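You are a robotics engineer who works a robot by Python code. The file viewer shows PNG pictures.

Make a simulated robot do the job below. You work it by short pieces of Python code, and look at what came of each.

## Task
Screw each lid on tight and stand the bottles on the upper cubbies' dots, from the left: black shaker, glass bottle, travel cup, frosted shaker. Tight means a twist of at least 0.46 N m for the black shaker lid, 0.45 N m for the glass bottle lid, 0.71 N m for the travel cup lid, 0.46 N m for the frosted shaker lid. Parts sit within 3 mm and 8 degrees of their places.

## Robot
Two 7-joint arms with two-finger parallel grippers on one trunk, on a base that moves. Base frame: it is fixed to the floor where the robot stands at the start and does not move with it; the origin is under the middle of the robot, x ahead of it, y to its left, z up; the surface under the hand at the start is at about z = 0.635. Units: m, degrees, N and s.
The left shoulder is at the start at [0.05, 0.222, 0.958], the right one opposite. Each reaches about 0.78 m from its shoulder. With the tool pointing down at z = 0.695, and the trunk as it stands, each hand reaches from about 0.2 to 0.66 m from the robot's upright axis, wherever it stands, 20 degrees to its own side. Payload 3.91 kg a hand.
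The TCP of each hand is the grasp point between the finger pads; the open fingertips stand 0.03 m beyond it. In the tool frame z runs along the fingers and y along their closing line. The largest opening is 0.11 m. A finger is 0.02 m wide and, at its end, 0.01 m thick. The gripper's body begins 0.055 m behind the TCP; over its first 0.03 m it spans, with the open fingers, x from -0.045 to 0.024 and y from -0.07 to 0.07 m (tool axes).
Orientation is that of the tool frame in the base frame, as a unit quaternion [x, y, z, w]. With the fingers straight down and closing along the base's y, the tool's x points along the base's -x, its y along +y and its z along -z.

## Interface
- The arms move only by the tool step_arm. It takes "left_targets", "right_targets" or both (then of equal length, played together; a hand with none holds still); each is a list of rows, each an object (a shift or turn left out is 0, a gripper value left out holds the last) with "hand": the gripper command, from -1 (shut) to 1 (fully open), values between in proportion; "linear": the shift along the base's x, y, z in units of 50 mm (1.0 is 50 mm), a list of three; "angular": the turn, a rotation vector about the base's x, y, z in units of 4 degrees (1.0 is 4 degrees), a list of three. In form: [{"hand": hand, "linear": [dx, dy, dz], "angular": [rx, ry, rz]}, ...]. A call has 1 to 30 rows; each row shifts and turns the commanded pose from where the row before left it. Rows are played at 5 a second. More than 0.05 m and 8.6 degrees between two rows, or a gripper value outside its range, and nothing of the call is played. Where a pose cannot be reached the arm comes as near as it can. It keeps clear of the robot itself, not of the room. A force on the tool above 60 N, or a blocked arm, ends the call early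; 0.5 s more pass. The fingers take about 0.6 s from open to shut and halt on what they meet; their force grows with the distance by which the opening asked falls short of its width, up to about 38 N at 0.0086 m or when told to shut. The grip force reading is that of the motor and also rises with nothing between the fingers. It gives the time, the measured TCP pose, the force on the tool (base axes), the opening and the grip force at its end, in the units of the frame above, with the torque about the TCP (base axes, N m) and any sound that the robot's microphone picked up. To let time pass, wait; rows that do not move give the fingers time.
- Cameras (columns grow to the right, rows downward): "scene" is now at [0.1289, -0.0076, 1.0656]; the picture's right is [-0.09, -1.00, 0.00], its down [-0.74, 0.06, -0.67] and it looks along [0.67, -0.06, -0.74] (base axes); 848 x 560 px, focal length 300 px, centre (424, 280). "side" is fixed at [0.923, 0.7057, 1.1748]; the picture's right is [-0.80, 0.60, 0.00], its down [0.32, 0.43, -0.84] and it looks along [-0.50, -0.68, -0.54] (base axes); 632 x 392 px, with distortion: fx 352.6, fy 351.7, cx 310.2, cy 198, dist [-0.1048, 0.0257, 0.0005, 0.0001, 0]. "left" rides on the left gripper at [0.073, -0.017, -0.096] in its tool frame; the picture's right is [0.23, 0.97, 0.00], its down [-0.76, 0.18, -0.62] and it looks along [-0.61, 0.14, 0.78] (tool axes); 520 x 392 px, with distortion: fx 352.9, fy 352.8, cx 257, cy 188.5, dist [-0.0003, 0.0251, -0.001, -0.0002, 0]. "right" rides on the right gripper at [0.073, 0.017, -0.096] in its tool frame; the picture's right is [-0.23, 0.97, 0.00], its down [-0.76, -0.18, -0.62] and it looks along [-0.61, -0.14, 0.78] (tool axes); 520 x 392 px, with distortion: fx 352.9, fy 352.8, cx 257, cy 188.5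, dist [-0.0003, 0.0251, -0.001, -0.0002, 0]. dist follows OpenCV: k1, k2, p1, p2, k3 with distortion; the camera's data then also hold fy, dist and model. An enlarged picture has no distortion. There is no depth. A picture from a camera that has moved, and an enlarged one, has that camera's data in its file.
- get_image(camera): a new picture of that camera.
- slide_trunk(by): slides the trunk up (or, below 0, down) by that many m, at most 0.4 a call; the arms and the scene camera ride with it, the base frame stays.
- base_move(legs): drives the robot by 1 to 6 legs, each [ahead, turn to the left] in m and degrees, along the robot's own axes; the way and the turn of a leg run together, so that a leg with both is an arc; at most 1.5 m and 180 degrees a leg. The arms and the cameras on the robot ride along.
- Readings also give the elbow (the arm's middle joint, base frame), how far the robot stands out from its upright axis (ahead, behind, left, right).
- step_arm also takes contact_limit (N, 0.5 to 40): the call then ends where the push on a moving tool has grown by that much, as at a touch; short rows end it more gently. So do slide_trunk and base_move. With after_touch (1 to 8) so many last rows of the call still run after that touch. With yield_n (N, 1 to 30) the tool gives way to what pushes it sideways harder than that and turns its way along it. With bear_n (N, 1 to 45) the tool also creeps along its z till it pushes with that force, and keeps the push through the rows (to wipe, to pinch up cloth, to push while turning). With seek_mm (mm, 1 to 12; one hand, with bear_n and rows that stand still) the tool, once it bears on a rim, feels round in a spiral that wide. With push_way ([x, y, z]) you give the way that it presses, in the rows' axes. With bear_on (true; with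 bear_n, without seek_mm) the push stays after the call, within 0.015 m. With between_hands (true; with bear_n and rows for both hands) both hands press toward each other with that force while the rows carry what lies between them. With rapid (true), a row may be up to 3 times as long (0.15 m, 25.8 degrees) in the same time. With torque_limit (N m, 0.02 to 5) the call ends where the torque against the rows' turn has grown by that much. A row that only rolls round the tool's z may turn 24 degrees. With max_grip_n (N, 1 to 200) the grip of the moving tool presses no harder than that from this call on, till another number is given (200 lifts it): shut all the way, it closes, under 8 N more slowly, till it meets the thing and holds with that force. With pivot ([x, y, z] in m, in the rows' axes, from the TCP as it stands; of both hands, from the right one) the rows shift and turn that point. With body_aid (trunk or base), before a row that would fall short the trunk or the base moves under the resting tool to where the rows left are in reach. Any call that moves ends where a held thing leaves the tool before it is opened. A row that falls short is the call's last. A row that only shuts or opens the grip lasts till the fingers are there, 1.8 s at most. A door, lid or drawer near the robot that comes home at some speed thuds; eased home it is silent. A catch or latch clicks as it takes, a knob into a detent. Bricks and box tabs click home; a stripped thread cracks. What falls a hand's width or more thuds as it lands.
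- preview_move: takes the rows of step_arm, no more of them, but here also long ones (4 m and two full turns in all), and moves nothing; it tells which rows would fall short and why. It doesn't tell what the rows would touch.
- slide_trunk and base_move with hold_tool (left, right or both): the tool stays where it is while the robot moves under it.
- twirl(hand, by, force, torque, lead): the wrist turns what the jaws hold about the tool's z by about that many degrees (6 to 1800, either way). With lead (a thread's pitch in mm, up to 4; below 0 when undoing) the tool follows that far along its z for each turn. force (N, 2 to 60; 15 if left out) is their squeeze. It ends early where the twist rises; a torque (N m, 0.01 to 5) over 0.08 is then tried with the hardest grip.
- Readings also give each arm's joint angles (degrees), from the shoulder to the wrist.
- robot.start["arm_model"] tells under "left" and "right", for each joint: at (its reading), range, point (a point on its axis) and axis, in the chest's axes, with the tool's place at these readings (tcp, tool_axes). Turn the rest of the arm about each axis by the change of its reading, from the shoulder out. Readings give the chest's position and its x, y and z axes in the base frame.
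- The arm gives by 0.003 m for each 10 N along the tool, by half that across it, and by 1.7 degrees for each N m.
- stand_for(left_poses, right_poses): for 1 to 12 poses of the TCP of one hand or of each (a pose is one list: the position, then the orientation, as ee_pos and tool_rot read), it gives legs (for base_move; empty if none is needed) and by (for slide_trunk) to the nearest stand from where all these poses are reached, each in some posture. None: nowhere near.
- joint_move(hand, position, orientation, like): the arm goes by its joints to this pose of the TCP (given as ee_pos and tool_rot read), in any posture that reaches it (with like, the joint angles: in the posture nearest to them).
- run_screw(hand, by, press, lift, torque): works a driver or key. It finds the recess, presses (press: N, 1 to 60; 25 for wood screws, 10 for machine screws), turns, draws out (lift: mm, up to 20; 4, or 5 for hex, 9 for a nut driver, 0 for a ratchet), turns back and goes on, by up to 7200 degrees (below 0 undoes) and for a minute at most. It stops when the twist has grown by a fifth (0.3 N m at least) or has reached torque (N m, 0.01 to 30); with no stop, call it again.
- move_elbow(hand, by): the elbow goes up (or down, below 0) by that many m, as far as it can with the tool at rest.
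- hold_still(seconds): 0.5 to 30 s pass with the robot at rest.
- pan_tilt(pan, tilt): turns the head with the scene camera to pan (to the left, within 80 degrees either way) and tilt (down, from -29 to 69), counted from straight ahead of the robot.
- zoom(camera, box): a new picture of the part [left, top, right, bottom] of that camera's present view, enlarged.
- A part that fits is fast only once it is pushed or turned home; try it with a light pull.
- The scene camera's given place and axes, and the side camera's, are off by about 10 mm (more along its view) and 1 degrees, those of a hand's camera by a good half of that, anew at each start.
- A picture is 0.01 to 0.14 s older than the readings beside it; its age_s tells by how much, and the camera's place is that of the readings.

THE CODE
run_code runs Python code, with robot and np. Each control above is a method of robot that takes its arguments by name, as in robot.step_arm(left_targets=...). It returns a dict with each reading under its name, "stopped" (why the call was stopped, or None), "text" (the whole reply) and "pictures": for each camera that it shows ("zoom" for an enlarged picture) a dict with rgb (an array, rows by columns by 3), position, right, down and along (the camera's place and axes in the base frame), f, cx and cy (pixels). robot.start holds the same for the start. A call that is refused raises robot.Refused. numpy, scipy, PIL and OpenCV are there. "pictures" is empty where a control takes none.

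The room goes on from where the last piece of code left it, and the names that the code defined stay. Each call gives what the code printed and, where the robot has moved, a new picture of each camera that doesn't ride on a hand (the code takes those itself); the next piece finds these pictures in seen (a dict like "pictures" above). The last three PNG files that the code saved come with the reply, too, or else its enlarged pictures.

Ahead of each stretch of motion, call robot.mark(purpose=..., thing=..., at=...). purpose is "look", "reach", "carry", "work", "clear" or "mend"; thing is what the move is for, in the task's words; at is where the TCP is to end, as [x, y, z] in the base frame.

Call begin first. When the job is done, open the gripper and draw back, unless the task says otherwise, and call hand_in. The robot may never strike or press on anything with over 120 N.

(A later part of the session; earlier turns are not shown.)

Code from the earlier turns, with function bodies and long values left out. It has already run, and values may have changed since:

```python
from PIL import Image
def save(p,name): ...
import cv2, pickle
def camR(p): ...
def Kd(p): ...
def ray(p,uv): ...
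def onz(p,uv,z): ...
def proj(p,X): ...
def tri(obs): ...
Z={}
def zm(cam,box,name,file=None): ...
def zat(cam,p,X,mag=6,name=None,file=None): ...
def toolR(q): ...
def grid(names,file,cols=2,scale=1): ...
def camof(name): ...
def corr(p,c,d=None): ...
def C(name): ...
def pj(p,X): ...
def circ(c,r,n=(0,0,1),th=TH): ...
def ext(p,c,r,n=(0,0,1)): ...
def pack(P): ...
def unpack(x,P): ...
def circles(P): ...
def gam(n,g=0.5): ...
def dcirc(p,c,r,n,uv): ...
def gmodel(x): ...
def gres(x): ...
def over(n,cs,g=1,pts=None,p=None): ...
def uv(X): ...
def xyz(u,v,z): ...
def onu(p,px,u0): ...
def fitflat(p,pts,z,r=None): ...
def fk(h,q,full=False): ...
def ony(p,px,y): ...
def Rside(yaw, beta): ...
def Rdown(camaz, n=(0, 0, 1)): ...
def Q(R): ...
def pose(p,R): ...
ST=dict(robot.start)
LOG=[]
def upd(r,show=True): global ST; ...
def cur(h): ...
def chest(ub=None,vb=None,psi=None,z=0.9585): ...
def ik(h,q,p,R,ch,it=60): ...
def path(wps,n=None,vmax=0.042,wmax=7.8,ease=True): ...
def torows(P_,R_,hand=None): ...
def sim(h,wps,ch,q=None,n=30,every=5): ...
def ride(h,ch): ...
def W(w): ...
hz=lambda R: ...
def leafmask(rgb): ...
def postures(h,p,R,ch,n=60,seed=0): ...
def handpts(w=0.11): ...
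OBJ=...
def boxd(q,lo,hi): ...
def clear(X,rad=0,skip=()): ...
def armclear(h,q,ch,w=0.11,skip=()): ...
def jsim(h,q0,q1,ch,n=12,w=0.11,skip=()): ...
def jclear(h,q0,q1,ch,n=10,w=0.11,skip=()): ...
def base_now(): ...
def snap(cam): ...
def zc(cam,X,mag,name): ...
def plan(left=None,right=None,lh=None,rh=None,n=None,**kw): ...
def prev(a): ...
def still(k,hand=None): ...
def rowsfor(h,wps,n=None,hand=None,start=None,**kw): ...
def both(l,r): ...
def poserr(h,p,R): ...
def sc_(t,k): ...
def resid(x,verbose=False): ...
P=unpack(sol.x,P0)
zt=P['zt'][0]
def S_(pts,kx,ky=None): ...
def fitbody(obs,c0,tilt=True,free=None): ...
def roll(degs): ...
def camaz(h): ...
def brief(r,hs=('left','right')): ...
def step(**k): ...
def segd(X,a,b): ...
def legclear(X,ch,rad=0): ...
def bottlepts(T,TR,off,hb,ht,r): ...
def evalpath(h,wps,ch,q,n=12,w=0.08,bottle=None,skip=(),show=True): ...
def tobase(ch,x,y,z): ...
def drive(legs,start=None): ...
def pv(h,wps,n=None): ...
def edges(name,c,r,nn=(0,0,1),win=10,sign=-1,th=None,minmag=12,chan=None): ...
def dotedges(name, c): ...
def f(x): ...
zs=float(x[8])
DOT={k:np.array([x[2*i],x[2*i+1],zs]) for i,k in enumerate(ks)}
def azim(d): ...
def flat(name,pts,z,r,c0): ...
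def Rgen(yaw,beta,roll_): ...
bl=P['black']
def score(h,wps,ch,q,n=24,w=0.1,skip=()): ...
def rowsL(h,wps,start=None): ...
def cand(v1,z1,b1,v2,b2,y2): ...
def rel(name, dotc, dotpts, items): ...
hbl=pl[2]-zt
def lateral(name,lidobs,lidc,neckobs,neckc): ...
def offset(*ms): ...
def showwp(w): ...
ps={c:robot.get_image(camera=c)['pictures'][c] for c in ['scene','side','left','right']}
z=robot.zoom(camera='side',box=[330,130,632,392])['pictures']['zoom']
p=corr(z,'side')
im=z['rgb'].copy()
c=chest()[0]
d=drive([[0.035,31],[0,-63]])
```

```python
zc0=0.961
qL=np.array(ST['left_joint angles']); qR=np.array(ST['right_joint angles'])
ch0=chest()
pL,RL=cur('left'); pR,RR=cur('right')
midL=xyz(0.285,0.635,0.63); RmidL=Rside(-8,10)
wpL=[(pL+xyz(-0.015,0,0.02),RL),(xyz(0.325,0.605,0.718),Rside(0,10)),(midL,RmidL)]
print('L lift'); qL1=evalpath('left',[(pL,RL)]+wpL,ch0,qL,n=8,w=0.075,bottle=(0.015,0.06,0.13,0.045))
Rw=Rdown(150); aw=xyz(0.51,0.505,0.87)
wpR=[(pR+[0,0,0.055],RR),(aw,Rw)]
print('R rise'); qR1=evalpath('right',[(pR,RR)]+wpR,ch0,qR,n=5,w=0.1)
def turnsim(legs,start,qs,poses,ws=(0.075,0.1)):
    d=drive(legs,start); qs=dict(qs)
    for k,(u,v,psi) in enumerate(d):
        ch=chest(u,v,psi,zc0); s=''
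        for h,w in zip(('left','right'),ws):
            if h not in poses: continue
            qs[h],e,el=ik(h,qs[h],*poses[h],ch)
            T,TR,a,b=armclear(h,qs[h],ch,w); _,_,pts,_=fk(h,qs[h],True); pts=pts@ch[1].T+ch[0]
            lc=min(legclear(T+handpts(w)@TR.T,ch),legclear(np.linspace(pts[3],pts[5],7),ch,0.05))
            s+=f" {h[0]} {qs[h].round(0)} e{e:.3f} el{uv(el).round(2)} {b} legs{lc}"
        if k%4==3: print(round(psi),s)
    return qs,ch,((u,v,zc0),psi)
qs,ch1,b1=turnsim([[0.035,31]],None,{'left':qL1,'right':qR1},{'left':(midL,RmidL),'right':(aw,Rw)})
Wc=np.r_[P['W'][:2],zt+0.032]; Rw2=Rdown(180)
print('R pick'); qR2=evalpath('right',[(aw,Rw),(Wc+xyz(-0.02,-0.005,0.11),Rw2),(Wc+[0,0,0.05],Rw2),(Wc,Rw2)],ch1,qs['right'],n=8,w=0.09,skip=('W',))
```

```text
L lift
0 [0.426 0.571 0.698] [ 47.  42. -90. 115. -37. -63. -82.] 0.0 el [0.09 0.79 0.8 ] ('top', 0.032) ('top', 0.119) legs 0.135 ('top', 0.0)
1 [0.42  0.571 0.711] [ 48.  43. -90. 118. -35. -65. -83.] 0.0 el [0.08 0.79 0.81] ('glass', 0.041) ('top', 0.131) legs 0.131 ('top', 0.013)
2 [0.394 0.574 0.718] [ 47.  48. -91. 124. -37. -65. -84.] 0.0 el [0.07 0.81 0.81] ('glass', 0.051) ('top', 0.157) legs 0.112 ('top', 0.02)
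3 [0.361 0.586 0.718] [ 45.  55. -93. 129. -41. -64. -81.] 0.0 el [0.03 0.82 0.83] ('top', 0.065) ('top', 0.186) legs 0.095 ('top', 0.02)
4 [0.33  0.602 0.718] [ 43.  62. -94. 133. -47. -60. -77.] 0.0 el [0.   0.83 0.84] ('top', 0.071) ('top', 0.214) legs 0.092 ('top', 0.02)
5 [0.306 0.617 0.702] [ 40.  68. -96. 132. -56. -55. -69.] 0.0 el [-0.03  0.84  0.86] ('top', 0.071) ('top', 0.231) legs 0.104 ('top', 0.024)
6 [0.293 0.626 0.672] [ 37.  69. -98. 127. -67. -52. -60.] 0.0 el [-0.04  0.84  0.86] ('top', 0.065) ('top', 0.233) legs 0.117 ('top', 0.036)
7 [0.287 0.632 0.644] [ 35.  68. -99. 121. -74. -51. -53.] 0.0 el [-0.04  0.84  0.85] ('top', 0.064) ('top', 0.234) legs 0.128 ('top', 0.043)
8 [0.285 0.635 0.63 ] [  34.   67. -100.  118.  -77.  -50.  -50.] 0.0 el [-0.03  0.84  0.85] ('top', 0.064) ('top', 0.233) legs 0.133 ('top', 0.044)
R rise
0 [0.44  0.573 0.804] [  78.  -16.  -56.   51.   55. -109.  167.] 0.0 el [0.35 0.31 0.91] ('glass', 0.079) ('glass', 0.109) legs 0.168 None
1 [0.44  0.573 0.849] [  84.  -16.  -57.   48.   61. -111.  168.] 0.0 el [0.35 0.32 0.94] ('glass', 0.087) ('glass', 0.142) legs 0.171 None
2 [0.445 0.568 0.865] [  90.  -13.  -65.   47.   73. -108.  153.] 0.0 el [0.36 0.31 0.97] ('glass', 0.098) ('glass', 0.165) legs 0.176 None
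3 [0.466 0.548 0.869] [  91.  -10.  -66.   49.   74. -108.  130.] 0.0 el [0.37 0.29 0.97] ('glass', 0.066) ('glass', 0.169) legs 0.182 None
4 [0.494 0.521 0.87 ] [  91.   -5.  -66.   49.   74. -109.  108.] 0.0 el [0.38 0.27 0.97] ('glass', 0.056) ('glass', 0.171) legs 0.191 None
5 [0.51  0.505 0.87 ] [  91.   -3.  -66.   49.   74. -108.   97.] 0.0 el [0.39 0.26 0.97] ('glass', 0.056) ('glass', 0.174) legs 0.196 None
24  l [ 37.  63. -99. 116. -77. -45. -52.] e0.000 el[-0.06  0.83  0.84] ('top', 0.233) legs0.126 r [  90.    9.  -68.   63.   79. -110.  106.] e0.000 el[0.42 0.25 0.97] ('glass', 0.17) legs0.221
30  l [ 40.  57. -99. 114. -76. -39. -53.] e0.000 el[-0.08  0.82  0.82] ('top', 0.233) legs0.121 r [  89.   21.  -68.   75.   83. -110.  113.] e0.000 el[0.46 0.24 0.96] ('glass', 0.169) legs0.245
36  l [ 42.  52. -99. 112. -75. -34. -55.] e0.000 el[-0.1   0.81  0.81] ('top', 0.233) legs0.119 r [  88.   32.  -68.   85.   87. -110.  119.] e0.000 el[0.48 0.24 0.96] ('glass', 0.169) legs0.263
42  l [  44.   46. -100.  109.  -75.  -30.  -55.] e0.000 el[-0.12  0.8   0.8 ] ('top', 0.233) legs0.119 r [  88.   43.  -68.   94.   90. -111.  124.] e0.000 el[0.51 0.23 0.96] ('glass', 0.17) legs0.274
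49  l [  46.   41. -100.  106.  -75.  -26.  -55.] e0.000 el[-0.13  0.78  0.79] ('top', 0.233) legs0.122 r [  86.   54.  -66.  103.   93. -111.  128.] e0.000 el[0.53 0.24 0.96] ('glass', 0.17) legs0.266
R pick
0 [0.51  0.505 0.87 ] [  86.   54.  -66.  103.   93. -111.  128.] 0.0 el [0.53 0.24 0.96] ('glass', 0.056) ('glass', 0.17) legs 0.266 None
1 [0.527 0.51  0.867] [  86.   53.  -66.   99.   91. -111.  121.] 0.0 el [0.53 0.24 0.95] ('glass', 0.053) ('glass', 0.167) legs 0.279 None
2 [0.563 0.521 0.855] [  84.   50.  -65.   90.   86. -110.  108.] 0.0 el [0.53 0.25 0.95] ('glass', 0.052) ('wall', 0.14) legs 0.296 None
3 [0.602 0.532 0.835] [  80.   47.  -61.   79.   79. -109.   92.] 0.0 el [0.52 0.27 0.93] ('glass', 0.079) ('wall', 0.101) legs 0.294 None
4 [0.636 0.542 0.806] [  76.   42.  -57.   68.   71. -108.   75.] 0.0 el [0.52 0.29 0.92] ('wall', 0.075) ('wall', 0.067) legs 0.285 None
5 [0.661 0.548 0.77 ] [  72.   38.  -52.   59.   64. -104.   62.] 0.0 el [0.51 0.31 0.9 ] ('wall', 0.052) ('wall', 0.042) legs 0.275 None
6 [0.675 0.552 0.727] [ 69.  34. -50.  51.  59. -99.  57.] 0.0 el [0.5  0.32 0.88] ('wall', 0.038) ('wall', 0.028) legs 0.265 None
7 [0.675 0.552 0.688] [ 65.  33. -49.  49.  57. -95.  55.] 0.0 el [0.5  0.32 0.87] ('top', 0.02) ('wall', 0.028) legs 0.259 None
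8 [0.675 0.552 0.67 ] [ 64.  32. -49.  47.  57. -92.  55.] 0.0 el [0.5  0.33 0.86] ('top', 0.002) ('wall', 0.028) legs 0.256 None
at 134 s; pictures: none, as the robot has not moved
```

```python
wait=xyz(0.475,0.425,0.865); Rwait=Rdown(330)
print('R to wait'); qR3=evalpath('right',[(Wc,Rw2),(Wc+xyz(-0.005,0,0.05),Rw2),(xyz(0.60,0.50,0.85),Rdown(230)),(wait,Rwait)],ch1,qR2,n=10,w=0.072,skip=('W',))
qs2,ch2,b2=turnsim([[0,-63]],b1,{'left':qs['left'],'right':qR3},{'left':(midL,RmidL),'right':(wait,Rwait)})
Rp1=Rside(1,10); fin1=DOT['black']+[0,0,0.0602]-0.015*hz(Rp1)
wpP1=[(xyz(0.302,0.628,0.53),Rside(-8,10)),(xyz(0.335,0.612,0.462),Rside(-5,10)),(xyz(0.43,0.605,0.445),Rside(-1,10)),(fin1+[0,0,0.01],Rp1)]
print('L insert'); qL3=evalpath('left',[(midL,RmidL)]+wpP1,ch2,qs2['left'],n=12,w=0.075,bottle=(0.015,0.06,0.135,0.047))
```

```text
R to wait
0 [0.675 0.552 0.67 ] [ 64.  32. -49.  47.  57. -92.  55.] 0.0 el [0.5  0.33 0.86] ('top', 0.002) ('wall', 0.028) legs 0.256 None
1 [0.672 0.552 0.71 ] [ 66.  34. -49.  52.  58. -98.  57.] 0.0 el [0.5  0.32 0.87] ('wall', 0.041) ('wall', 0.031) legs 0.263 None
2 [0.655 0.544 0.772] [  71.   39.  -50.   62.   63. -106.   49.] 0.0 el [0.51 0.3  0.89] ('wall', 0.053) ('wall', 0.048) legs 0.275 None
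3 [0.626 0.521 0.827] [  77.   46.  -56.   75.   74. -110.   39.] 0.0 el [0.52 0.27 0.92] ('wall', 0.074) ('wall', 0.077) legs 0.293 None
4 [0.598 0.499 0.851] [  80.   53.  -60.   86.   82. -111.   27.] 0.0 el [0.52 0.24 0.94] ('glass', 0.084) ('wall', 0.105) legs 0.305 None
5 [0.573 0.482 0.856] [  81.   57.  -61.   94.   86. -111.   13.] 0.0 el [0.52 0.22 0.94] ('glass', 0.053) ('wall', 0.13) legs 0.304 None
6 [0.549 0.467 0.86 ] [  81.   60.  -61.  102.   90. -112.   -1.] 0.0 el [0.52 0.2  0.94] ('glass', 0.046) ('wall', 0.154) legs 0.296 None
7 [0.525 0.452 0.862] [  80.   63.  -60.  108.   93. -112.  -15.] 0.0 el [0.52 0.18 0.95] ('glass', 0.048) ('wall', 0.178) legs 0.279 None
8 [0.503 0.439 0.864] [  80.   66.  -59.  115.   95. -112.  -29.] 0.0 el [0.52 0.17 0.95] ('glass', 0.05) ('glass', 0.185) legs 0.249 None
9 [0.484 0.429 0.865] [  79.   67.  -57.  119.   98. -112.  -42.] 0.0 el [0.51 0.16 0.95] ('glass', 0.051) ('glass', 0.188) legs 0.234 None
10 [0.475 0.425 0.865] [  79.   68.  -57.  122.   99. -112.  -47.] 0.0 el [0.51 0.16 0.95] ('glass', 0.051) ('glass', 0.189) legs 0.23 None
36  l [  41.   53. -100.  114.  -75.  -36.  -56.] e0.000 el[-0.09  0.82  0.81] ('top', 0.233) legs0.107 r [  84.   48.  -64.  110.   94. -112.  -52.] e0.000 el[0.49 0.16 0.95] ('glass', 0.189) legs0.239
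23  l [  34.   63. -101.  119.  -78.  -48.  -54.] e0.000 el[-0.04  0.84  0.83] ('top', 0.233) legs0.106 r [  86.   29.  -66.   98.   89. -112.  -59.] e0.000 el[0.46 0.16 0.95] ('glass', 0.189) legs0.241
11  l [  26.   72. -103.  123.  -81.  -63.  -51.] e0.000 el[0.03 0.86 0.86] ('top', 0.233) legs0.105 r [  87.   11.  -67.   83.   84. -112.  -68.] e0.000 el[0.42 0.16 0.95] ('glass', 0.19) legs0.222
-2  l [  18.   76. -107.  124.  -83.  -80.  -48.] e0.000 el[0.11 0.86 0.87] ('top', 0.233) legs0.095 r [  87.   -8.  -66.   67.   78. -111.  -80.] e0.000 el[0.37 0.18 0.96] ('glass', 0.191) legs0.187
-14  l [   8.   76. -111.  122.  -84.  -99.  -44.] e0.000 el[0.21 0.83 0.87] ('top', 0.214) legs0.084 r [104. -23. -90.  48. 104. -94. -92.] e0.002 el[0.3  0.19 1.03] ('glass', 0.212) legs0.148
L insert
0 [0.285 0.635 0.63 ] [   8.   76. -111.  122.  -84.  -99.  -44.] 0.0 el [0.21 0.83 0.87] ('top', 0.064) ('top', 0.214) legs 0.084 ('top', 0.042)
1 [0.286 0.635 0.616] [   8.   74. -110.  119.  -83.  -99.  -43.] 0.0 el [0.21 0.83 0.86] ('top', 0.063) ('top', 0.208) legs 0.081 ('top', 0.042)
2 [0.289 0.633 0.585] [   8.   69. -110.  112.  -80.  -99.  -40.] 0.0 el [0.21 0.82 0.84] ('sideL', 0.061) ('top', 0.194) legs 0.074 ('top', 0.041)
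3 [0.297 0.63  0.55 ] [   8.   64. -109.  104.  -78.  -98.  -37.] 0.0 el [0.21 0.8  0.81] ('sideL', 0.054) ('top', 0.18) legs 0.07 ('top', 0.03)
4 [0.306 0.626 0.515] [   9.   58. -108.   96.  -75.  -97.  -34.] 0.0 el [0.21 0.78 0.79] ('sideL', 0.047) ('top', 0.165) legs 0.063 ('top', 0.025)
5 [0.319 0.618 0.483] [   9.   52. -106.   87.  -72.  -95.  -31.] 0.0 el [0.21 0.76 0.76] ('sideL', 0.041) ('top', 0.153) legs 0.054 ('top', 0.009)
6 [0.343 0.611 0.459] [  10.   47. -105.   80.  -68.  -92.  -29.] 0.0 el [0.21 0.75 0.75] ('sideL', 0.033) ('top', 0.138) legs 0.051 ('top', 0.02)
7 [0.378 0.607 0.452] [  13.   46. -103.   77.  -65.  -88.  -29.] 0.0 el [0.23 0.74 0.74] ('sideL', 0.033) ('top', 0.119) legs 0.052 ('top', 0.027)
8 [0.414 0.605 0.447] [  16.   45. -102.   73.  -63.  -84.  -28.] 0.0 el [0.24 0.73 0.74] ('sideL', 0.024) ('top', 0.1) legs 0.056 ('shelf', 0.03)
9 [0.45  0.605 0.442] [  19.   43. -100.   69.  -61.  -79.  -27.] 0.0 el [0.25 0.72 0.74] ('sideL', 0.013) ('top', 0.077) legs 0.064 ('shelf', 0.024)
10 [0.485 0.606 0.435] [ 22.  40. -99.  62. -60. -75. -25.] 0.0 el [0.26 0.71 0.74] ('sideL', 0.013) ('top', 0.055) legs 0.074 ('shelf', 0.018)
11 [0.515 0.608 0.43 ] [ 24.  37. -99.  55. -59. -70. -22.] 0.0 el [0.27 0.69 0.73] ('sideL', 0.012) ('top', 0.036) legs 0.085 ('shelf', 0.013)
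12 [0.529 0.609 0.428] [ 25.  36. -99.  51. -59. -68. -21.] 0.0 el [0.27 0.68 0.73] ('sideL', 0.011) ('top', 0.028) legs 0.091 ('shelf', 0.01)
at 134 s; pictures: none, as the robot has not moved
```

```python
glc=np.r_[P['glass'][:2],0]
def glasspath(yaw,hb=0.066,yaw0=None,upre=0.33):
    Rg=Rside(yaw,10); fin=DOT['glass']+[0,0,hb]-0.015*hz(Rg); f=uv(fin); t=np.tan(np.radians(-yaw))
    R0=Rside(yaw0 if yaw0 is not None else yaw,10)
    g=glc+[0,0,zt+hb]-0.015*hz(R0)
    return [(g,R0),(g+[0,0,0.02]-0.02*hz(R0),R0),(xyz(0.32,0.53,zt+hb+0.015),Rg),(xyz(0.305,0.56,0.60),Rg),(xyz(0.31,f[1]+(f[0]-0.31)*t+0.01,0.50),Rg),(xyz(0.35,f[1]+(f[0]-0.35)*t+0.005,zs+hb+0.035),Rg),(xyz(0.44,f[1]+(f[0]-0.44)*t,zs+hb+0.02),Rg),(fin+[0,0,0.01],Rg),(fin,Rg)]
OBJ2=dict(OBJ); OBJ['blk']=(DOT['black'][:2],0.045,zs+0.19)
res=[]
for ub in (0.02,0.04,0.06):
  for vb in (0.33,0.35):
    for psi in (-10,-6,-2):
        ch=chest(ub,vb,psi,zc0)
        qb,_,_=ik('left',[15,75,-108,123,-84,-88,-46],midL,RmidL,ch)
        s1=score('left',[(midL,RmidL)]+wpP1+[(fin1,Rp1)],ch,qb,n=16,w=0.075,skip=('blk',))
        gp=glasspath(-22)
        qg,_,_=ik('left',[30,50,-95,115,-50,-80,-70],*gp[0],ch)
        s2=score('left',gp,ch,qg,n=20,w=0.082,skip=('glass',))
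        qr,e,_=ik('right',[87,-8,-66,67,78,-111,-80],glc+[0,0,0.80],Rwait,ch)
        print(ub,vb,psi,'| blk',s1['err'],s1['clear'],s1['legs'],s1['margin'],s1['q'][3],'| gl',s2['err'],s2['clear'],s2['legs'],s2['margin'],s2['q'][3],'| R',round(e,3),qr.round(0))
del OBJ['blk']
```

```text
0.02 0.33 -10 | blk 0.0 0.011 0.064 23 39.0 | gl 0.0 0.023 0.023 0 41.0 | R 0.008 [ 94. -23. -90.  49.  94. -91. -87.]
0.02 0.33 -6 | blk 0.0 0.011 0.053 22 35.0 | gl 0.0 0.025 0.014 0 36.0 | R 0.0 [  78.  -22.  -64.   54.   63. -107.  -87.]
0.02 0.33 -2 | blk 0.0 0.011 0.043 22 29.0 | gl 0.0 0.025 0.008 1 29.0 | R 0.0 [  76.  -16.  -63.   60.   62. -109.  -83.]
0.02 0.35 -10 | blk 0.0 0.011 0.045 21 40.0 | gl 0.004 0.023 0.006 0 41.0 | R 0.0 [  79.  -23.  -66.   53.   65. -106.  -89.]
0.02 0.35 -6 | blk 0.0 0.011 0.035 21 36.0 | gl 0.001 0.025 -0.001 0 35.0 | R 0.0 [  77.  -18.  -63.   60.   62. -109.  -86.]
0.02 0.35 -2 | blk 0.0 0.011 0.026 20 30.0 | gl 0.0 0.025 -0.005 1 28.0 | R 0.0 [  76.  -12.  -63.   66.   64. -110.  -82.]
0.04 0.33 -10 | blk 0.0 0.011 0.058 20 44.0 | gl 0.004 0.016 0.015 0 46.0 | R 0.0 [  86.  -23.  -77.   55.   78. -100.  -83.]
0.04 0.33 -6 | blk 0.0 0.011 0.048 22 41.0 | gl 0.003 0.024 0.006 0 42.0 | R 0.0 [  77.  -20.  -65.   61.   64. -109.  -82.]
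0.04 0.33 -2 | blk 0.0 0.011 0.037 22 37.0 | gl 0.0 0.025 -0.003 0 38.0 | R 0.0 [  76.  -14.  -65.   67.   65. -110.  -78.]
0.04 0.35 -10 | blk 0.0 0.011 0.039 20 46.0 | gl 0.007 0.016 -0.002 0 46.0 | R 0.0 [  77.  -21.  -66.   61.   65. -108.  -85.]
0.04 0.35 -6 | blk 0.0 0.011 0.029 21 42.0 | gl 0.006 0.024 -0.011 0 42.0 | R 0.0 [  76.  -16.  -65.   66.   65. -110.  -81.]
0.04 0.35 -2 | blk 0.0 0.011 0.019 20 38.0 | gl 0.003 0.025 -0.018 0 37.0 | R 0.0 [  76.  -10.  -65.   72.   67. -110.  -77.]
0.06 0.33 -10 | blk 0.0 0.011 0.054 17 49.0 | gl 0.008 0.009 0.006 0 51.0 | R 0.0 [  79.  -23.  -70.   62.   69. -106.  -80.]
0.06 0.33 -6 | blk 0.0 0.011 0.043 23 46.0 | gl 0.006 0.017 -0.004 0 48.0 | R 0.0 [  76.  -18.  -66.   67.   66. -110.  -77.]
0.06 0.33 -2 | blk 0.0 0.011 0.033 22 43.0 | gl 0.004 0.025 -0.01 0 44.0 | R 0.0 [  76.  -13.  -66.   72.   67. -110.  -74.]
0.06 0.35 -10 | blk 0.0 0.011 0.034 17 50.0 | gl 0.01 0.009 -0.011 0 51.0 | R 0.0 [  76.  -19.  -67.   67.   66. -109.  -80.]
0.06 0.35 -6 | blk 0.0 0.011 0.024 21 47.0 | gl 0.009 0.017 -0.019 0 47.0 | R 0.0 [  76.  -14.  -67.   72.   67. -110.  -76.]
0.06 0.35 -2 | blk 0.0 0.011 0.014 20 44.0 | gl 0.007 0.025 -0.027 0 43.0 | R 0.0 [  76.   -9.  -67.   77.   69. -110.  -73.]
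at 134 s; pictures: none, as the robot has not moved
```

```python
OBJ['blk']=(DOT['black'][:2],0.045,zs+0.19)
for base in ((0.0,0.325,-2),(0.02,0.33,-4)):
  ch=chest(*base,zc0)
  qr,e,_=ik('right',[87,-8,-66,67,78,-111,-80],glc+[0,0,0.80],Rwait,ch); print(base,'R',e,qr.round(0))
  qr,e,_=ik('right',qr,glc+[0,0,0.85],Rwait,ch); print(base,'R',e,qr.round(0))
  for yaw in(-22,-12):
    gp=glasspath(yaw); print(yaw)
    qg,_,_=ik('left',[30,50,-95,115,-50,-80,-70],*gp[0],ch)
    evalpath('left',gp,ch,qg,n=14,w=0.082,skip=('glass',),bottle=(0.015,0.066,0.11,0.042))
del OBJ['blk']
```

```text
18.  -86.  -64.  -45.] 0.0 el [0.11 0.82 0.86] ('top', 0.033) ('top', 0.2) legs 0.101 ('top', 0.028)
7 [0.306 0.562 0.56 ] [  24.   64. -107.  106.  -88.  -67.  -40.] 0.0 el [0.12 0.8  0.83] ('top', 0.059) ('top', 0.201) legs 0.068 ('top', 0.027)
8 [0.309 0.564 0.506] [  22.   56. -107.   91.  -89.  -69.  -33.] 0.0 el [0.13 0.78 0.79] ('sideL', 0.092) ('top', 0.198) legs 0.042 ('top', 0.024)
9 [0.337 0.55  0.466] [  22.   47. -106.   78.  -88.  -68.  -29.] 0.0 el [0.14 0.75 0.76] ('sideL', 0.09) ('sideL', 0.177) legs 0.023 ('top', 0.038)
10 [0.382 0.527 0.451] [  25.   40. -104.   70.  -86.  -63.  -26.] 0.0 el [0.16 0.72 0.74] ('blk', 0.077) ('top', 0.144) legs 0.031 ('shelf', 0.027)
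11 [0.43  0.505 0.445] [  29.   34. -103.   62.  -85.  -58.  -23.] 0.0 el [0.18 0.69 0.73] ('blk', 0.048) ('top', 0.108) legs 0.04 ('shelf', 0.021)
12 [0.479 0.485 0.441] [  32.   26. -103.   51.  -85.  -54.  -19.] 0.0 el [0.21 0.65 0.73] ('blk', 0.042) ('top', 0.073) legs 0.05 ('shelf', 0.017)
13 [0.521 0.468 0.438] [  35.   17. -104.   36.  -88.  -50.  -10.] 0.0 el [0.22 0.61 0.72] ('blk', 0.027) ('top', 0.046) legs 0.07 ('shelf', 0.014)
14 [0.531 0.464 0.424] [  33.    6. -108.   13.  -92.  -51.    5.] 0.0 el [0.21 0.55 0.71] ('blk', 0.025) ('shelf', 0.049) legs 0.068 ('shelf', 0.0)
-12
0 [0.452 0.445 0.704] [ 44.  50. -91. 123. -39. -67. -81.] 0.0 el [0.21 0.76 0.81] ('top', 0.031) ('top', 0.099) legs 0.11 ('top', 0.0)
1 [0.439 0.448 0.721] [ 44.  52. -90. 128. -38. -69. -83.] 0.0 el [0.2  0.76 0.82] ('top', 0.048) ('glass', 0.119) legs 0.099 ('top', 0.017)
2 [0.399 0.466 0.724] [ 41.  58. -93. 135. -44. -72. -82.] 0.0 el [0.18 0.78 0.83] ('top', 0.067) ('top', 0.153) legs 0.07 ('top', 0.02)
3 [0.355 0.497 0.722] [ 35.  66. -97. 141. -54. -72. -77.] 0.0 el [0.14 0.81 0.85] ('top', 0.069) ('top', 0.19) legs 0.061 ('top', 0.018)
4 [0.318 0.533 0.717] [  30.   76. -101.  143.  -65.  -71.  -69.] 0.0 el [0.11 0.83 0.88] ('top', 0.071) ('top', 0.221) legs 0.077 ('top', 0.019)
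5 [0.309 0.551 0.669] [  27.   74. -103.  133.  -73.  -72.  -60.] 0.0 el [0.11 0.82 0.87] ('top', 0.043) ('top', 0.214) legs 0.082 ('top', 0.026)
6 [0.305 0.559 0.616] [  24.   68. -105.  121.  -77.  -74.  -53.] 0.0 el [0.11 0.81 0.84] ('top', 0.04) ('top', 0.21) legs 0.085 ('top', 0.027)
7 [0.306 0.551 0.565] [  22.   60. -105.  109.  -78.  -76.  -49.] 0.0 el [0.12 0.79 0.81] ('top', 0.06) ('top', 0.209) legs 0.053 ('top', 0.027)
8 [0.308 0.527 0.518] [  20.   50. -105.   97.  -77.  -77.  -47.] 0.0 el [0.13 0.76 0.77] ('top', 0.099) ('top', 0.205) legs 0.015 ('top', 0.024)
9 [0.327 0.511 0.473] [  20.   41. -104.   84.  -76.  -75.  -42.] 0.0 el [0.14 0.72 0.74] ('div1', 0.088) ('top', 0.19) legs -0.009 ('top', 0.031)
10 [0.374 0.498 0.452] [  23.   35. -102.   73.  -74.  -70.  -38.] 0.0 el [0.16 0.7  0.72] ('div1', 0.066) ('top', 0.158) legs -0.013 ('shelf', 0.029)
11 [0.425 0.485 0.445] [  27.   30. -101.   64.  -73.  -64.  -35.] 0.0 el [0.18 0.67 0.72] ('div1', 0.052) ('top', 0.12) legs -0.007 ('shelf', 0.022)
12 [0.476 0.473 0.441] [  30.   23. -100.   53.  -73.  -58.  -30.] 0.0 el [0.2  0.64 0.72] ('div1', 0.041) ('top', 0.083) legs 0.015 ('shelf', 0.018)
13 [0.52  0.464 0.438] [  33.   15. -101.   39.  -74.  -53.  -23.] 0.0 el [0.22 0.6  0.71] ('div1', 0.032) ('top', 0.054) legs 0.046 ('shelf', 0.014)
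14 [0.53  0.462 0.424] [  32.    7. -103.   21.  -78.  -51.  -12.] 0.0 el [0.21 0.56 0.71] ('div1', 0.03) ('shelf', 0.052) legs 0.049 ('shelf', 0.0)
(0.02, 0.33, -4) R 8.836788432623929e-05 [  77.  -19.  -63.   57.   61. -108.  -85.]
(0.02, 0.33, -4) R 0.0001617516893526506 [  85.  -19.  -63.   55.   69. -110.  -84.]
-22
0 [0.452 0.448 0.704] [ 44.  59. -94. 127. -46. -57. -76.] 0.0 el [0.22 0.78 0.84] ('top', 0.031) ('top', 0.092) legs 0.11 ('top', 0.0)
1 [0.44  0.453 0.721] [ 45.  61. -94. 132. -44. -59. -77.] 0.0 el [0.21 0.79 0.85] ('top', 0.048) ('top', 0.112) legs 0.102 ('top', 0.017)
2 [0.401 0.473 0.724] [ 41.  68. -96. 138. -52. -61. -75.] 0.0 el [0.19 0.81 0.86] ('top', 0.061) ('top', 0.144) legs 0.085 ('top', 0.02)
3 [0.355 0.501 0.722] [  35.   76. -100.  142.  -64.  -62.  -69.] 0.0 el [0.15 0.83 0.88] ('top', 0.069) ('top', 0.181) legs 0.086 ('top', 0.018)
4 [0.317 0.535 0.715] [  29.   84. -105.  142.  -78.  -64.  -60.] 0.0 el [0.13 0.84 0.91] ('top', 0.067) ('top', 0.212) legs 0.085 ('top', 0.019)
5 [0.308 0.551 0.665] [  26.   79. -108.  132.  -85.  -67.  -52.] 0.0 el [0.13 0.83 0.89] ('top', 0.035) ('top', 0.204) legs 0.094 ('top', 0.029)
6 [0.305 0.559 0.613] [  24.   72. -109.  120.  -87.  -70.  -47.] 0.0 el [0.14 0.82 0.86] ('top', 0.033) ('top', 0.2) legs 0.087 ('top', 0.028)
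7 [0.306 0.562 0.56 ] [  22.   64. -109.  107.  -88.  -73.  -41.] 0.0 el [0.15 0.8  0.82] ('top', 0.059) ('top', 0.195) legs 0.056 ('top', 0.027)
8 [0.309 0.564 0.506] [  20.   56. -109.   93.  -88.  -74.  -35.] 0.0 el [0.16 0.78 0.79] ('sideL', 0.092) ('top', 0.187) legs 0.033 ('top', 0.024)
9 [0.337 0.55  0.466] [  20.   47. -108.   80.  -87.  -72.  -30.] 0.0 el [0.17 0.75 0.76] ('sideL', 0.09) ('top', 0.166) legs 0.015 ('top', 0.038)
10 [0.382 0.527 0.451] [  23.   41. -106.   73.  -85.  -67.  -29.] 0.0 el [0.19 0.72 0.74] ('blk', 0.077) ('top', 0.135) legs 0.014 ('shelf', 0.027)
11 [0.43  0.505 0.445] [  27.   36. -104.   66.  -83.  -62.  -27.] 0.0 el [0.21 0.7  0.73] ('blk', 0.048) ('top', 0.101) legs 0.033 ('shelf', 0.021)
12 [0.479 0.485 0.441] [  31.   30. -104.   57.  -82.  -57.  -23.] 0.0 el [0.23 0.67 0.73] ('blk', 0.042) ('top', 0.066) legs 0.036 ('shelf', 0.017)
13 [0.521 0.468 0.438] [  33.   23. -104.   45.  -83.  -53.  -17.] 0.0 el [0.24 0.63 0.72] ('blk', 0.027) ('top', 0.038) legs 0.052 ('shelf', 0.014)
14 [0.531 0.464 0.424] [  33.   16. -105.   33.  -86.  -53.  -10.] 0.0 el [0.24 0.6  0.71] ('blk', 0.025) ('top', 0.037) legs 0.054 ('shelf', 0.0)
-12
0 [0.452 0.445 0.704] [ 41.  52. -91. 127. -42. -71. -81.] 0.0 el [0.23 0.76 0.81] ('top', 0.031) ('top', 0.099) legs 0.087 ('top', 0.0)
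1 [0.439 0.448 0.721] [ 41.  54. -91. 132. -41. -74. -83.] 0.0 el [0.23 0.77 0.82] ('top', 0.048) ('glass', 0.119) legs 0.076 ('top', 0.017)
2 [0.399 0.466 0.724] [ 37.  59. -94. 138. -48. -77. -82.] 0.0 el [0.2  0.79 0.82] ('top', 0.067) ('top', 0.154) legs 0.05 ('top', 0.02)
3 [0.355 0.497 0.722] [ 32.  67. -99. 143. -59. -77. -77.] 0.0 el [0.17 0.81 0.85] ('top', 0.069) ('top', 0.19) legs 0.049 ('top', 0.018)
4 [0.318 0.533 0.717] [  26.   76. -104.  144.  -71.  -77.  -69.] 0.001 el [0.14 0.83 0.88] ('top', 0.07) ('top', 0.22) legs 0.056 ('top', 0.018)
5 [0.309 0.551 0.669] [  23.   74. -106.  134.  -77.  -78.  -60.] 0.0 el [0.14 0.83 0.87] ('top', 0.043) ('top', 0.214) legs 0.063 ('top', 0.026)
6 [0.305 0.559 0.616] [  21.   68. -107.  122.  -79.  -80.  -54.] 0.0 el [0.14 0.81 0.84] ('top', 0.04) ('top', 0.21) legs 0.067 ('top', 0.027)
7 [0.306 0.551 0.565] [  19.   60. -107.  110.  -79.  -81.  -50.] 0.0 el [0.15 0.79 0.8 ] ('top', 0.06) ('top', 0.201) legs 0.042 ('top', 0.027)
8 [0.308 0.527 0.518] [  18.   50. -106.   99.  -77.  -82.  -47.] 0.0 el [0.16 0.76 0.76] ('top', 0.099) ('top', 0.192) legs 0.004 ('top', 0.024)
9 [0.327 0.511 0.473] [  17.   41. -105.   85.  -76.  -80.  -42.] 0.0 el [0.16 0.73 0.73] ('div1', 0.088) ('top', 0.176) legs -0.022 ('top', 0.031)
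10 [0.374 0.498 0.452] [  21.   36. -104.   76.  -74.  -74.  -39.] 0.0 el [0.18 0.7  0.72] ('div1', 0.066) ('top', 0.146) legs -0.02 ('shelf', 0.029)
11 [0.425 0.485 0.445] [  25.   31. -102.   68.  -72.  -68.  -37.] 0.0 el [0.2  0.68 0.72] ('div1', 0.052) ('top', 0.111) legs -0.016 ('shelf', 0.022)
12 [0.476 0.473 0.441] [  28.   26. -101.   58.  -70.  -62.  -33.] 0.0 el [0.22 0.65 0.72] ('div1', 0.041) ('top', 0.076) legs -0.001 ('shelf', 0.017)
13 [0.52  0.464 0.438] [  32.   20. -101.   47.  -71.  -57.  -28.] 0.0 el [0.24 0.62 0.71] ('div1', 0.032) ('top', 0.047) legs 0.026 ('shelf', 0.014)
14 [0.53  0.462 0.424] [  31.   14. -102.   35.  -73.  -55.  -21.] 0.0 el [0.24 0.59 0.71] ('div1', 0.03) ('top', 0.045) legs 0.029 ('shelf', 0.0)
at 134 s; pictures: none, as the robot has not moved
```

```python
def emul(wps,chF):
    c0,R0=chest(); M=R0@chF[1].T
    return [(c0+M@(p-chF[0]),M@R) for p,R in wps]
def dense(wps,n):
    P_,R_=path(wps,n,ease=False); return [(P_[i],R_[i].as_matrix()) for i in range(n+1)]
def glasspath(yaw=-20,hb=0.066,yaw0=-15):
    Rg=Rside(yaw,10); fin=DOT['glass']+[0,0,hb]-0.015*hz(Rg); f=uv(fin)
    R0=Rside(yaw0,10); g=glc+[0,0,zt+hb]-0.015*hz(R0)
    return [(g,R0),(g+[0,0,0.017]-0.02*hz(R0),R0),(xyz(0.335,0.555,zt+hb+0.012),Rside(-12,10)),(xyz(0.305,0.59,0.61),Rside(-18,10)),(xyz(0.31,0.59,0.51),Rside(-24,10)),(xyz(0.35,0.572,zs+hb+0.035),Rside(-26,10)),(xyz(0.44,0.518,zs+hb+0.02),Rside(-24,10)),(fin+[0,0,0.01],Rg),(fin,Rg)]
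d=drive([[0.018,32],[0,-53]]); print(d[19],d[-1])
ch1=chest(*d[19],zc0); ch2=chest(*d[-1],zc0)
OBJ['blk']=(DOT['black'][:2],0.045,zs+0.19)
gp=glasspath(); qg,_,_=ik('left',[30,50,-95,115,-50,-80,-70],*gp[0],ch2)
evalpath('left',gp,ch2,qg,n=14,w=0.082,skip=('glass',),bottle=(0.015,0.066,0.11,0.042))
del OBJ['blk']
print('black'); prev({'left_targets':rowsL('left',emul(dense([(midL,RmidL)]+wpP1+[(fin1,Rp1)],14),ch2))})
print('glass'); prev({'left_targets':rowsL('left',emul(dense(gp,20),ch2))})
print('right over glass'); prev({'right_targets':rowsL('right',emul([(glc+[0,0,0.865],Rdown(100)),(glc+[0,0,0.865],Rdown(200)),(glc+[0,0,0.865],Rdown(300)),(glc+[0,0,0.865],Rdown(40)),(glc+[0,0,0.80],Rdown(40))],ch2))})
print('right W'); prev({'right_targets':rowsL('right',emul(dense([(aw,Rw),(Wc+xyz(-0.02,-0.005,0.11),Rw2),(Wc+[0,0,0.05],Rw2),(Wc,Rw2)],8),ch1))})
```

```text
[ 0.0134  0.3433 49.7   ] [ 0.0134  0.3433 -3.3   ]
0 [0.452 0.446 0.704] [ 43.  50. -92. 125. -41. -68. -81.] 0.0 el [0.23 0.77 0.81] ('top', 0.031) ('top', 0.097) legs 0.096 ('top', 0.0)
1 [0.437 0.45  0.72 ] [ 43.  52. -92. 130. -41. -70. -83.] 0.0 el [0.22 0.78 0.82] ('top', 0.047) ('top', 0.119) legs 0.083 ('top', 0.016)
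2 [0.399 0.476 0.721] [ 39.  59. -94. 136. -47. -72. -81.] 0.0 el [0.2  0.8  0.83] ('top', 0.063) ('top', 0.15) legs 0.059 ('top', 0.017)
3 [0.364 0.518 0.719] [ 34.  69. -98. 141. -57. -72. -75.] 0.0 el [0.16 0.83 0.86] ('top', 0.066) ('top', 0.18) legs 0.066 ('top', 0.015)
4 [0.331 0.56  0.713] [  29.   79. -102.  142.  -68.  -71.  -65.] 0.0 el [0.13 0.85 0.89] ('top', 0.063) ('top', 0.208) legs 0.081 ('top', 0.009)
5 [0.312 0.581 0.667] [  25.   79. -105.  132.  -79.  -70.  -54.] 0.0 el [0.12 0.85 0.89] ('top', 0.036) ('top', 0.207) legs 0.093 ('top', 0.024)
6 [0.305 0.59  0.614] [  23.   73. -107.  119.  -85.  -71.  -46.] 0.0 el [0.13 0.84 0.86] ('top', 0.036) ('top', 0.205) legs 0.098 ('top', 0.028)
7 [0.306 0.59  0.559] [  22.   66. -108.  106.  -88.  -71.  -39.] 0.0 el [0.14 0.82 0.83] ('top', 0.06) ('top', 0.199) legs 0.067 ('top', 0.027)
8 [0.311 0.59  0.504] [  21.   57. -108.   90.  -92.  -71.  -31.] 0.0 el [0.15 0.8  0.79] ('sideL', 0.069) ('top', 0.189) legs 0.046 ('top', 0.022)
9 [0.342 0.576 0.463] [  22.   48. -108.   77.  -92.  -69.  -25.] 0.0 el [0.16 0.77 0.76] ('sideL', 0.066) ('sideL', 0.161) legs 0.032 ('shelf', 0.039)
10 [0.388 0.55  0.45 ] [  25.   42. -106.   70.  -89.  -64.  -24.] 0.0 el [0.18 0.74 0.75] ('sideL', 0.055) ('sideL', 0.123) legs 0.031 ('shelf', 0.026)
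11 [0.435 0.521 0.444] [  28.   35. -104.   63.  -87.  -59.  -23.] 0.0 el [0.2  0.71 0.73] ('blk', 0.034) ('sideL', 0.097) legs 0.044 ('shelf', 0.021)
12 [0.482 0.493 0.441] [  31.   28. -102.   54.  -84.  -55.  -22.] 0.0 el [0.22 0.68 0.72] ('blk', 0.033) ('top', 0.067) legs 0.038 ('shelf', 0.017)
13 [0.521 0.469 0.438] [  33.   19. -101.   42.  -84.  -51.  -18.] 0.0 el [0.23 0.63 0.72] ('blk', 0.027) ('top', 0.044) legs 0.049 ('shelf', 0.014)
14 [0.53  0.464 0.424] [  32.   12. -102.   29.  -86.  -51.  -11.] 0.0 el [0.23 0.6  0.71] ('blk', 0.027) ('top', 0.044) legs 0.048 ('shelf', 0.0)
black
15 rows: every row is in reach
glass
21 rows: every row is in reach
right over glass
5 rows: every row is in reach
right W
9 rows: every row is in reach
at 134 s; pictures: scene, side
```

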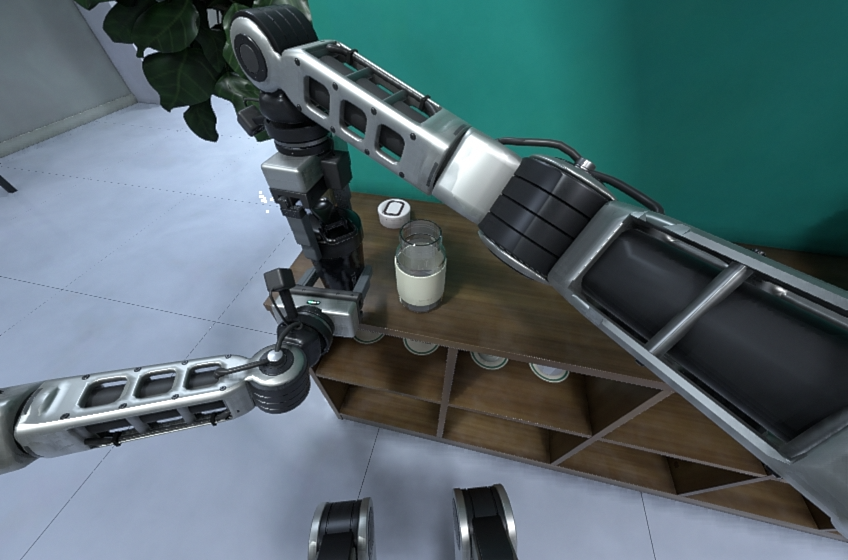

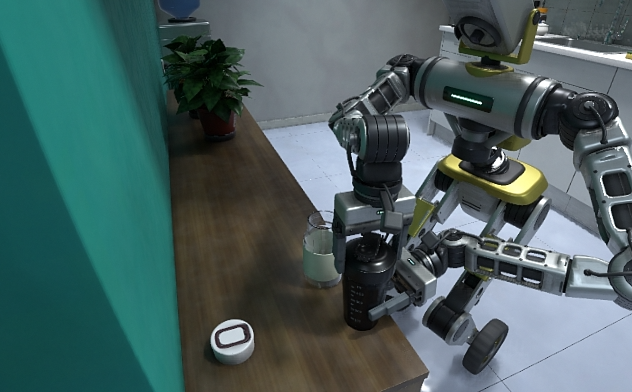

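```python
pL,RL=cur('left'); pR,RR=cur('right')
up=pR+[0,0,0.075]
a1={'right_targets':[{'hand':W(0.104)}]+rowsfor('right',[(up,RR)],n=3)}
aw=xyz(0.515,0.505,0.875); Rw=Rdown(145)
midL=xyz(0.28,0.638,0.63); RmidL=Rside(-6,10)
wpL=[(pL+xyz(-0.015,0,0.016),RL),(xyz(0.315,0.608,0.714),Rside(0,10)),(midL,RmidL)]
rr=rowsfor('right',[(aw,Rw)],start=(up,RR),hand=(W(0.104),W(0.092)))
ll=still(3)+rowsfor('left',wpL,vmax=0.035)
a2=both(ll,rr)
t=prev({'left_targets':still(4)+a2['left_targets'],'right_targets':a1['right_targets']+a2['right_targets']})
if 'every row is in reach' in t:
    robot.mark(purpose='clear',thing='black shaker lid',at=up.tolist())
    r=step(**a1)
    if r['stopped'] is None and abs(cur('right')[0][2]-up[2])<0.006:
        robot.mark(purpose='carry',thing='black shaker',at=midL.tolist())
        r=step(**a2)
```

```text
15 rows: every row is in reach
t 135.4 stopped: None
   right joints allow a turn about the tool's z of: [0.0, -340.0]
left uvz [0.4264 0.5712 0.6984] F [0.8, 0.1, 4.2] Fm None T [-0.08, 0.05, -0.01] w 0.0743 g 37.9 
   q [46.6, 41.6, -90.0, 114.7, -36.8, -64.8, -81.8] camaz 5.5 z [ 0.98   0.105 -0.169] elbow [0.089 0.79  0.8  ]
right uvz [0.4387 0.5747 0.879 ] F [0.1, 0.1, 0.0] Fm None T [-0.01, -0.01, 0.02] w 0.104 g 0.1 
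   q [92.2, -14.9, -65.0, 45.4, 73.9, -108.7, 169.8] camaz 85.9 z [ 0.  0. -1.] elbow [0.352 0.313 0.982]
t 138.1 stopped: None
   left joints allow a turn about the tool's z of: [120.0, -220.0]
   right joints allow a turn about the tool's z of: [70.0, -270.0]
left uvz [0.2803 0.6395 0.6292] F [-0.5, 0.7, -0.6] Fm None T [0.02, -0.02, -0.03] w 0.0743 g 38.0 
   q [33.3, 66.7, -100.2, 118.1, -74.9, -54.3, -52.0] camaz -5.2 z [ 0.981 -0.081 -0.177] elbow [-0.034  0.835  0.849]
right uvz [0.5167 0.5056 0.8754] F [0.9, 0.2, 0.1] Fm None T [0.0, 0.02, 0.04] w 0.092 g 0.1 
   q [93.4, -3.4, -70.1, 45.7, 78.2, -106.7, 102.0] camaz 143.8 z [-0.001 -0.006 -1.   ] elbow [0.382 0.262 0.987]
at 138 s; pictures: scene, side
```

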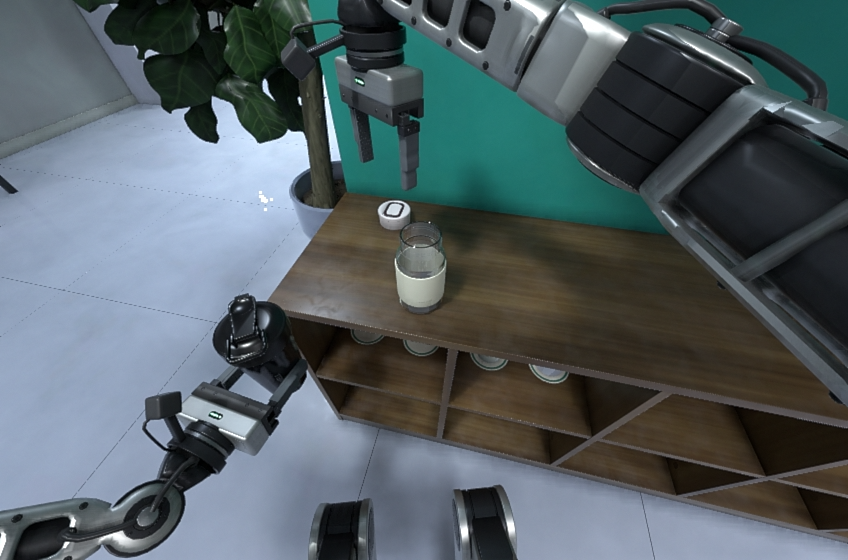

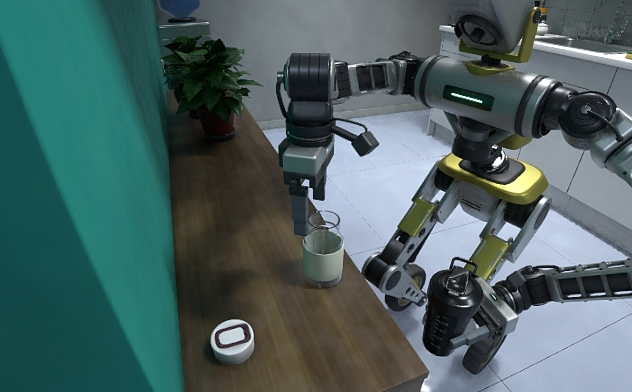

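```python
pL,RL=cur('left'); bc=pL+0.015*hz(RL)
zc('side',bc+[0,0,0.05],3,'k1'); zc('scene',bc+[0,0,0.08],4,'k2')
cs=[(bc+[0,0,-0.0602],0.034),(bc+[0,0,0.0935],0.046),(bc+[0,0,0.132],0.01)]
grid([over('k1',cs,0.6),over('k2',cs,0.6)],'k12.png',cols=2)
```

```text
at 138 s; pictures: k12.png
```

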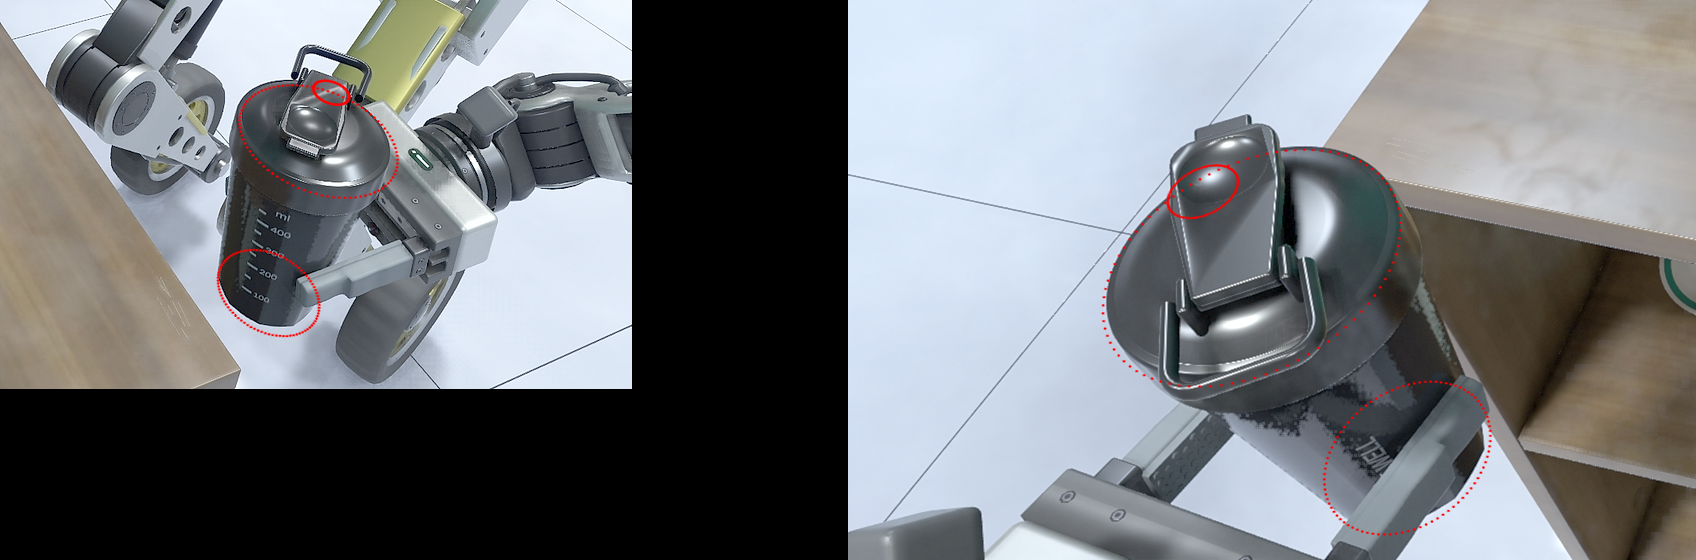

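```python
for a,b in (((304,48),(472,338)),((369,68),(324,378)),((304,48),(324,378)),((369,68),(472,338))):
    X,e=tri([(C('k1'),a),(C('k2'),b)]); print(uv(X-bc)+[0,0,0.0602],np.round(e,4))
zc('side',bc+[0,0,0.025],4.5,'k3')
Image.fromarray(gam('k3',0.6)).resize((1264,784),Image.LANCZOS).save('k3.png')
print(Z['k3']['rgb'].shape)
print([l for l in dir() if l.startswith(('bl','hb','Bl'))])
```

```text
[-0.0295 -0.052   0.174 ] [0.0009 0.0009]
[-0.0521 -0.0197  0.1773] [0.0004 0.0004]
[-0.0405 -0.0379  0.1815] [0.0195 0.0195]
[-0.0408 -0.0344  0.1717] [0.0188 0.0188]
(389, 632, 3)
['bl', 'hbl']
at 138 s; pictures: k3.png
```

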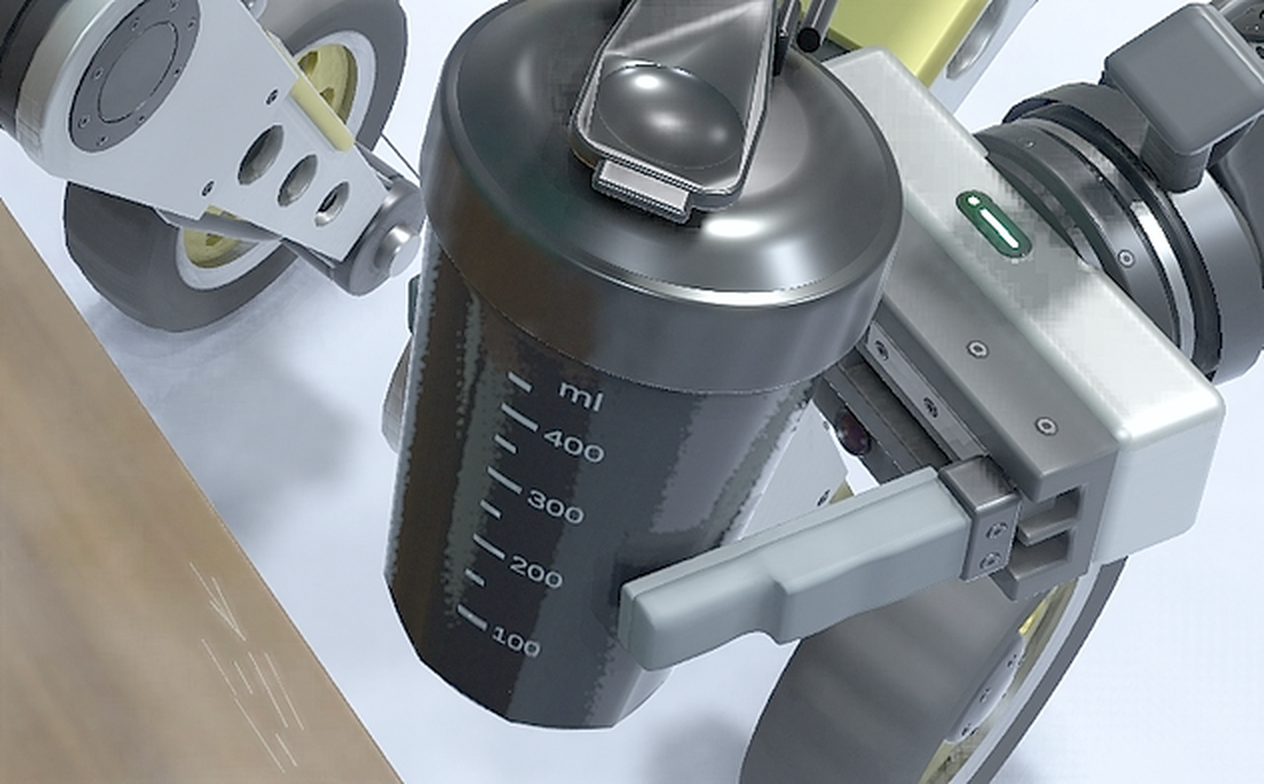

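```python
zc('scene',bc+[0,0,0.07],5,'k4')
Image.fromarray(gam('k4',0.55)).resize((1696,1120),Image.LANCZOS).save('k4.png'); print(Z['k4']['rgb'].shape, bl, hbl)
```

```text
(560, 848, 3) [0.693  0.3779 0.7916 0.0406] 0.06022869665542363
at 138 s; pictures: k4.png
```

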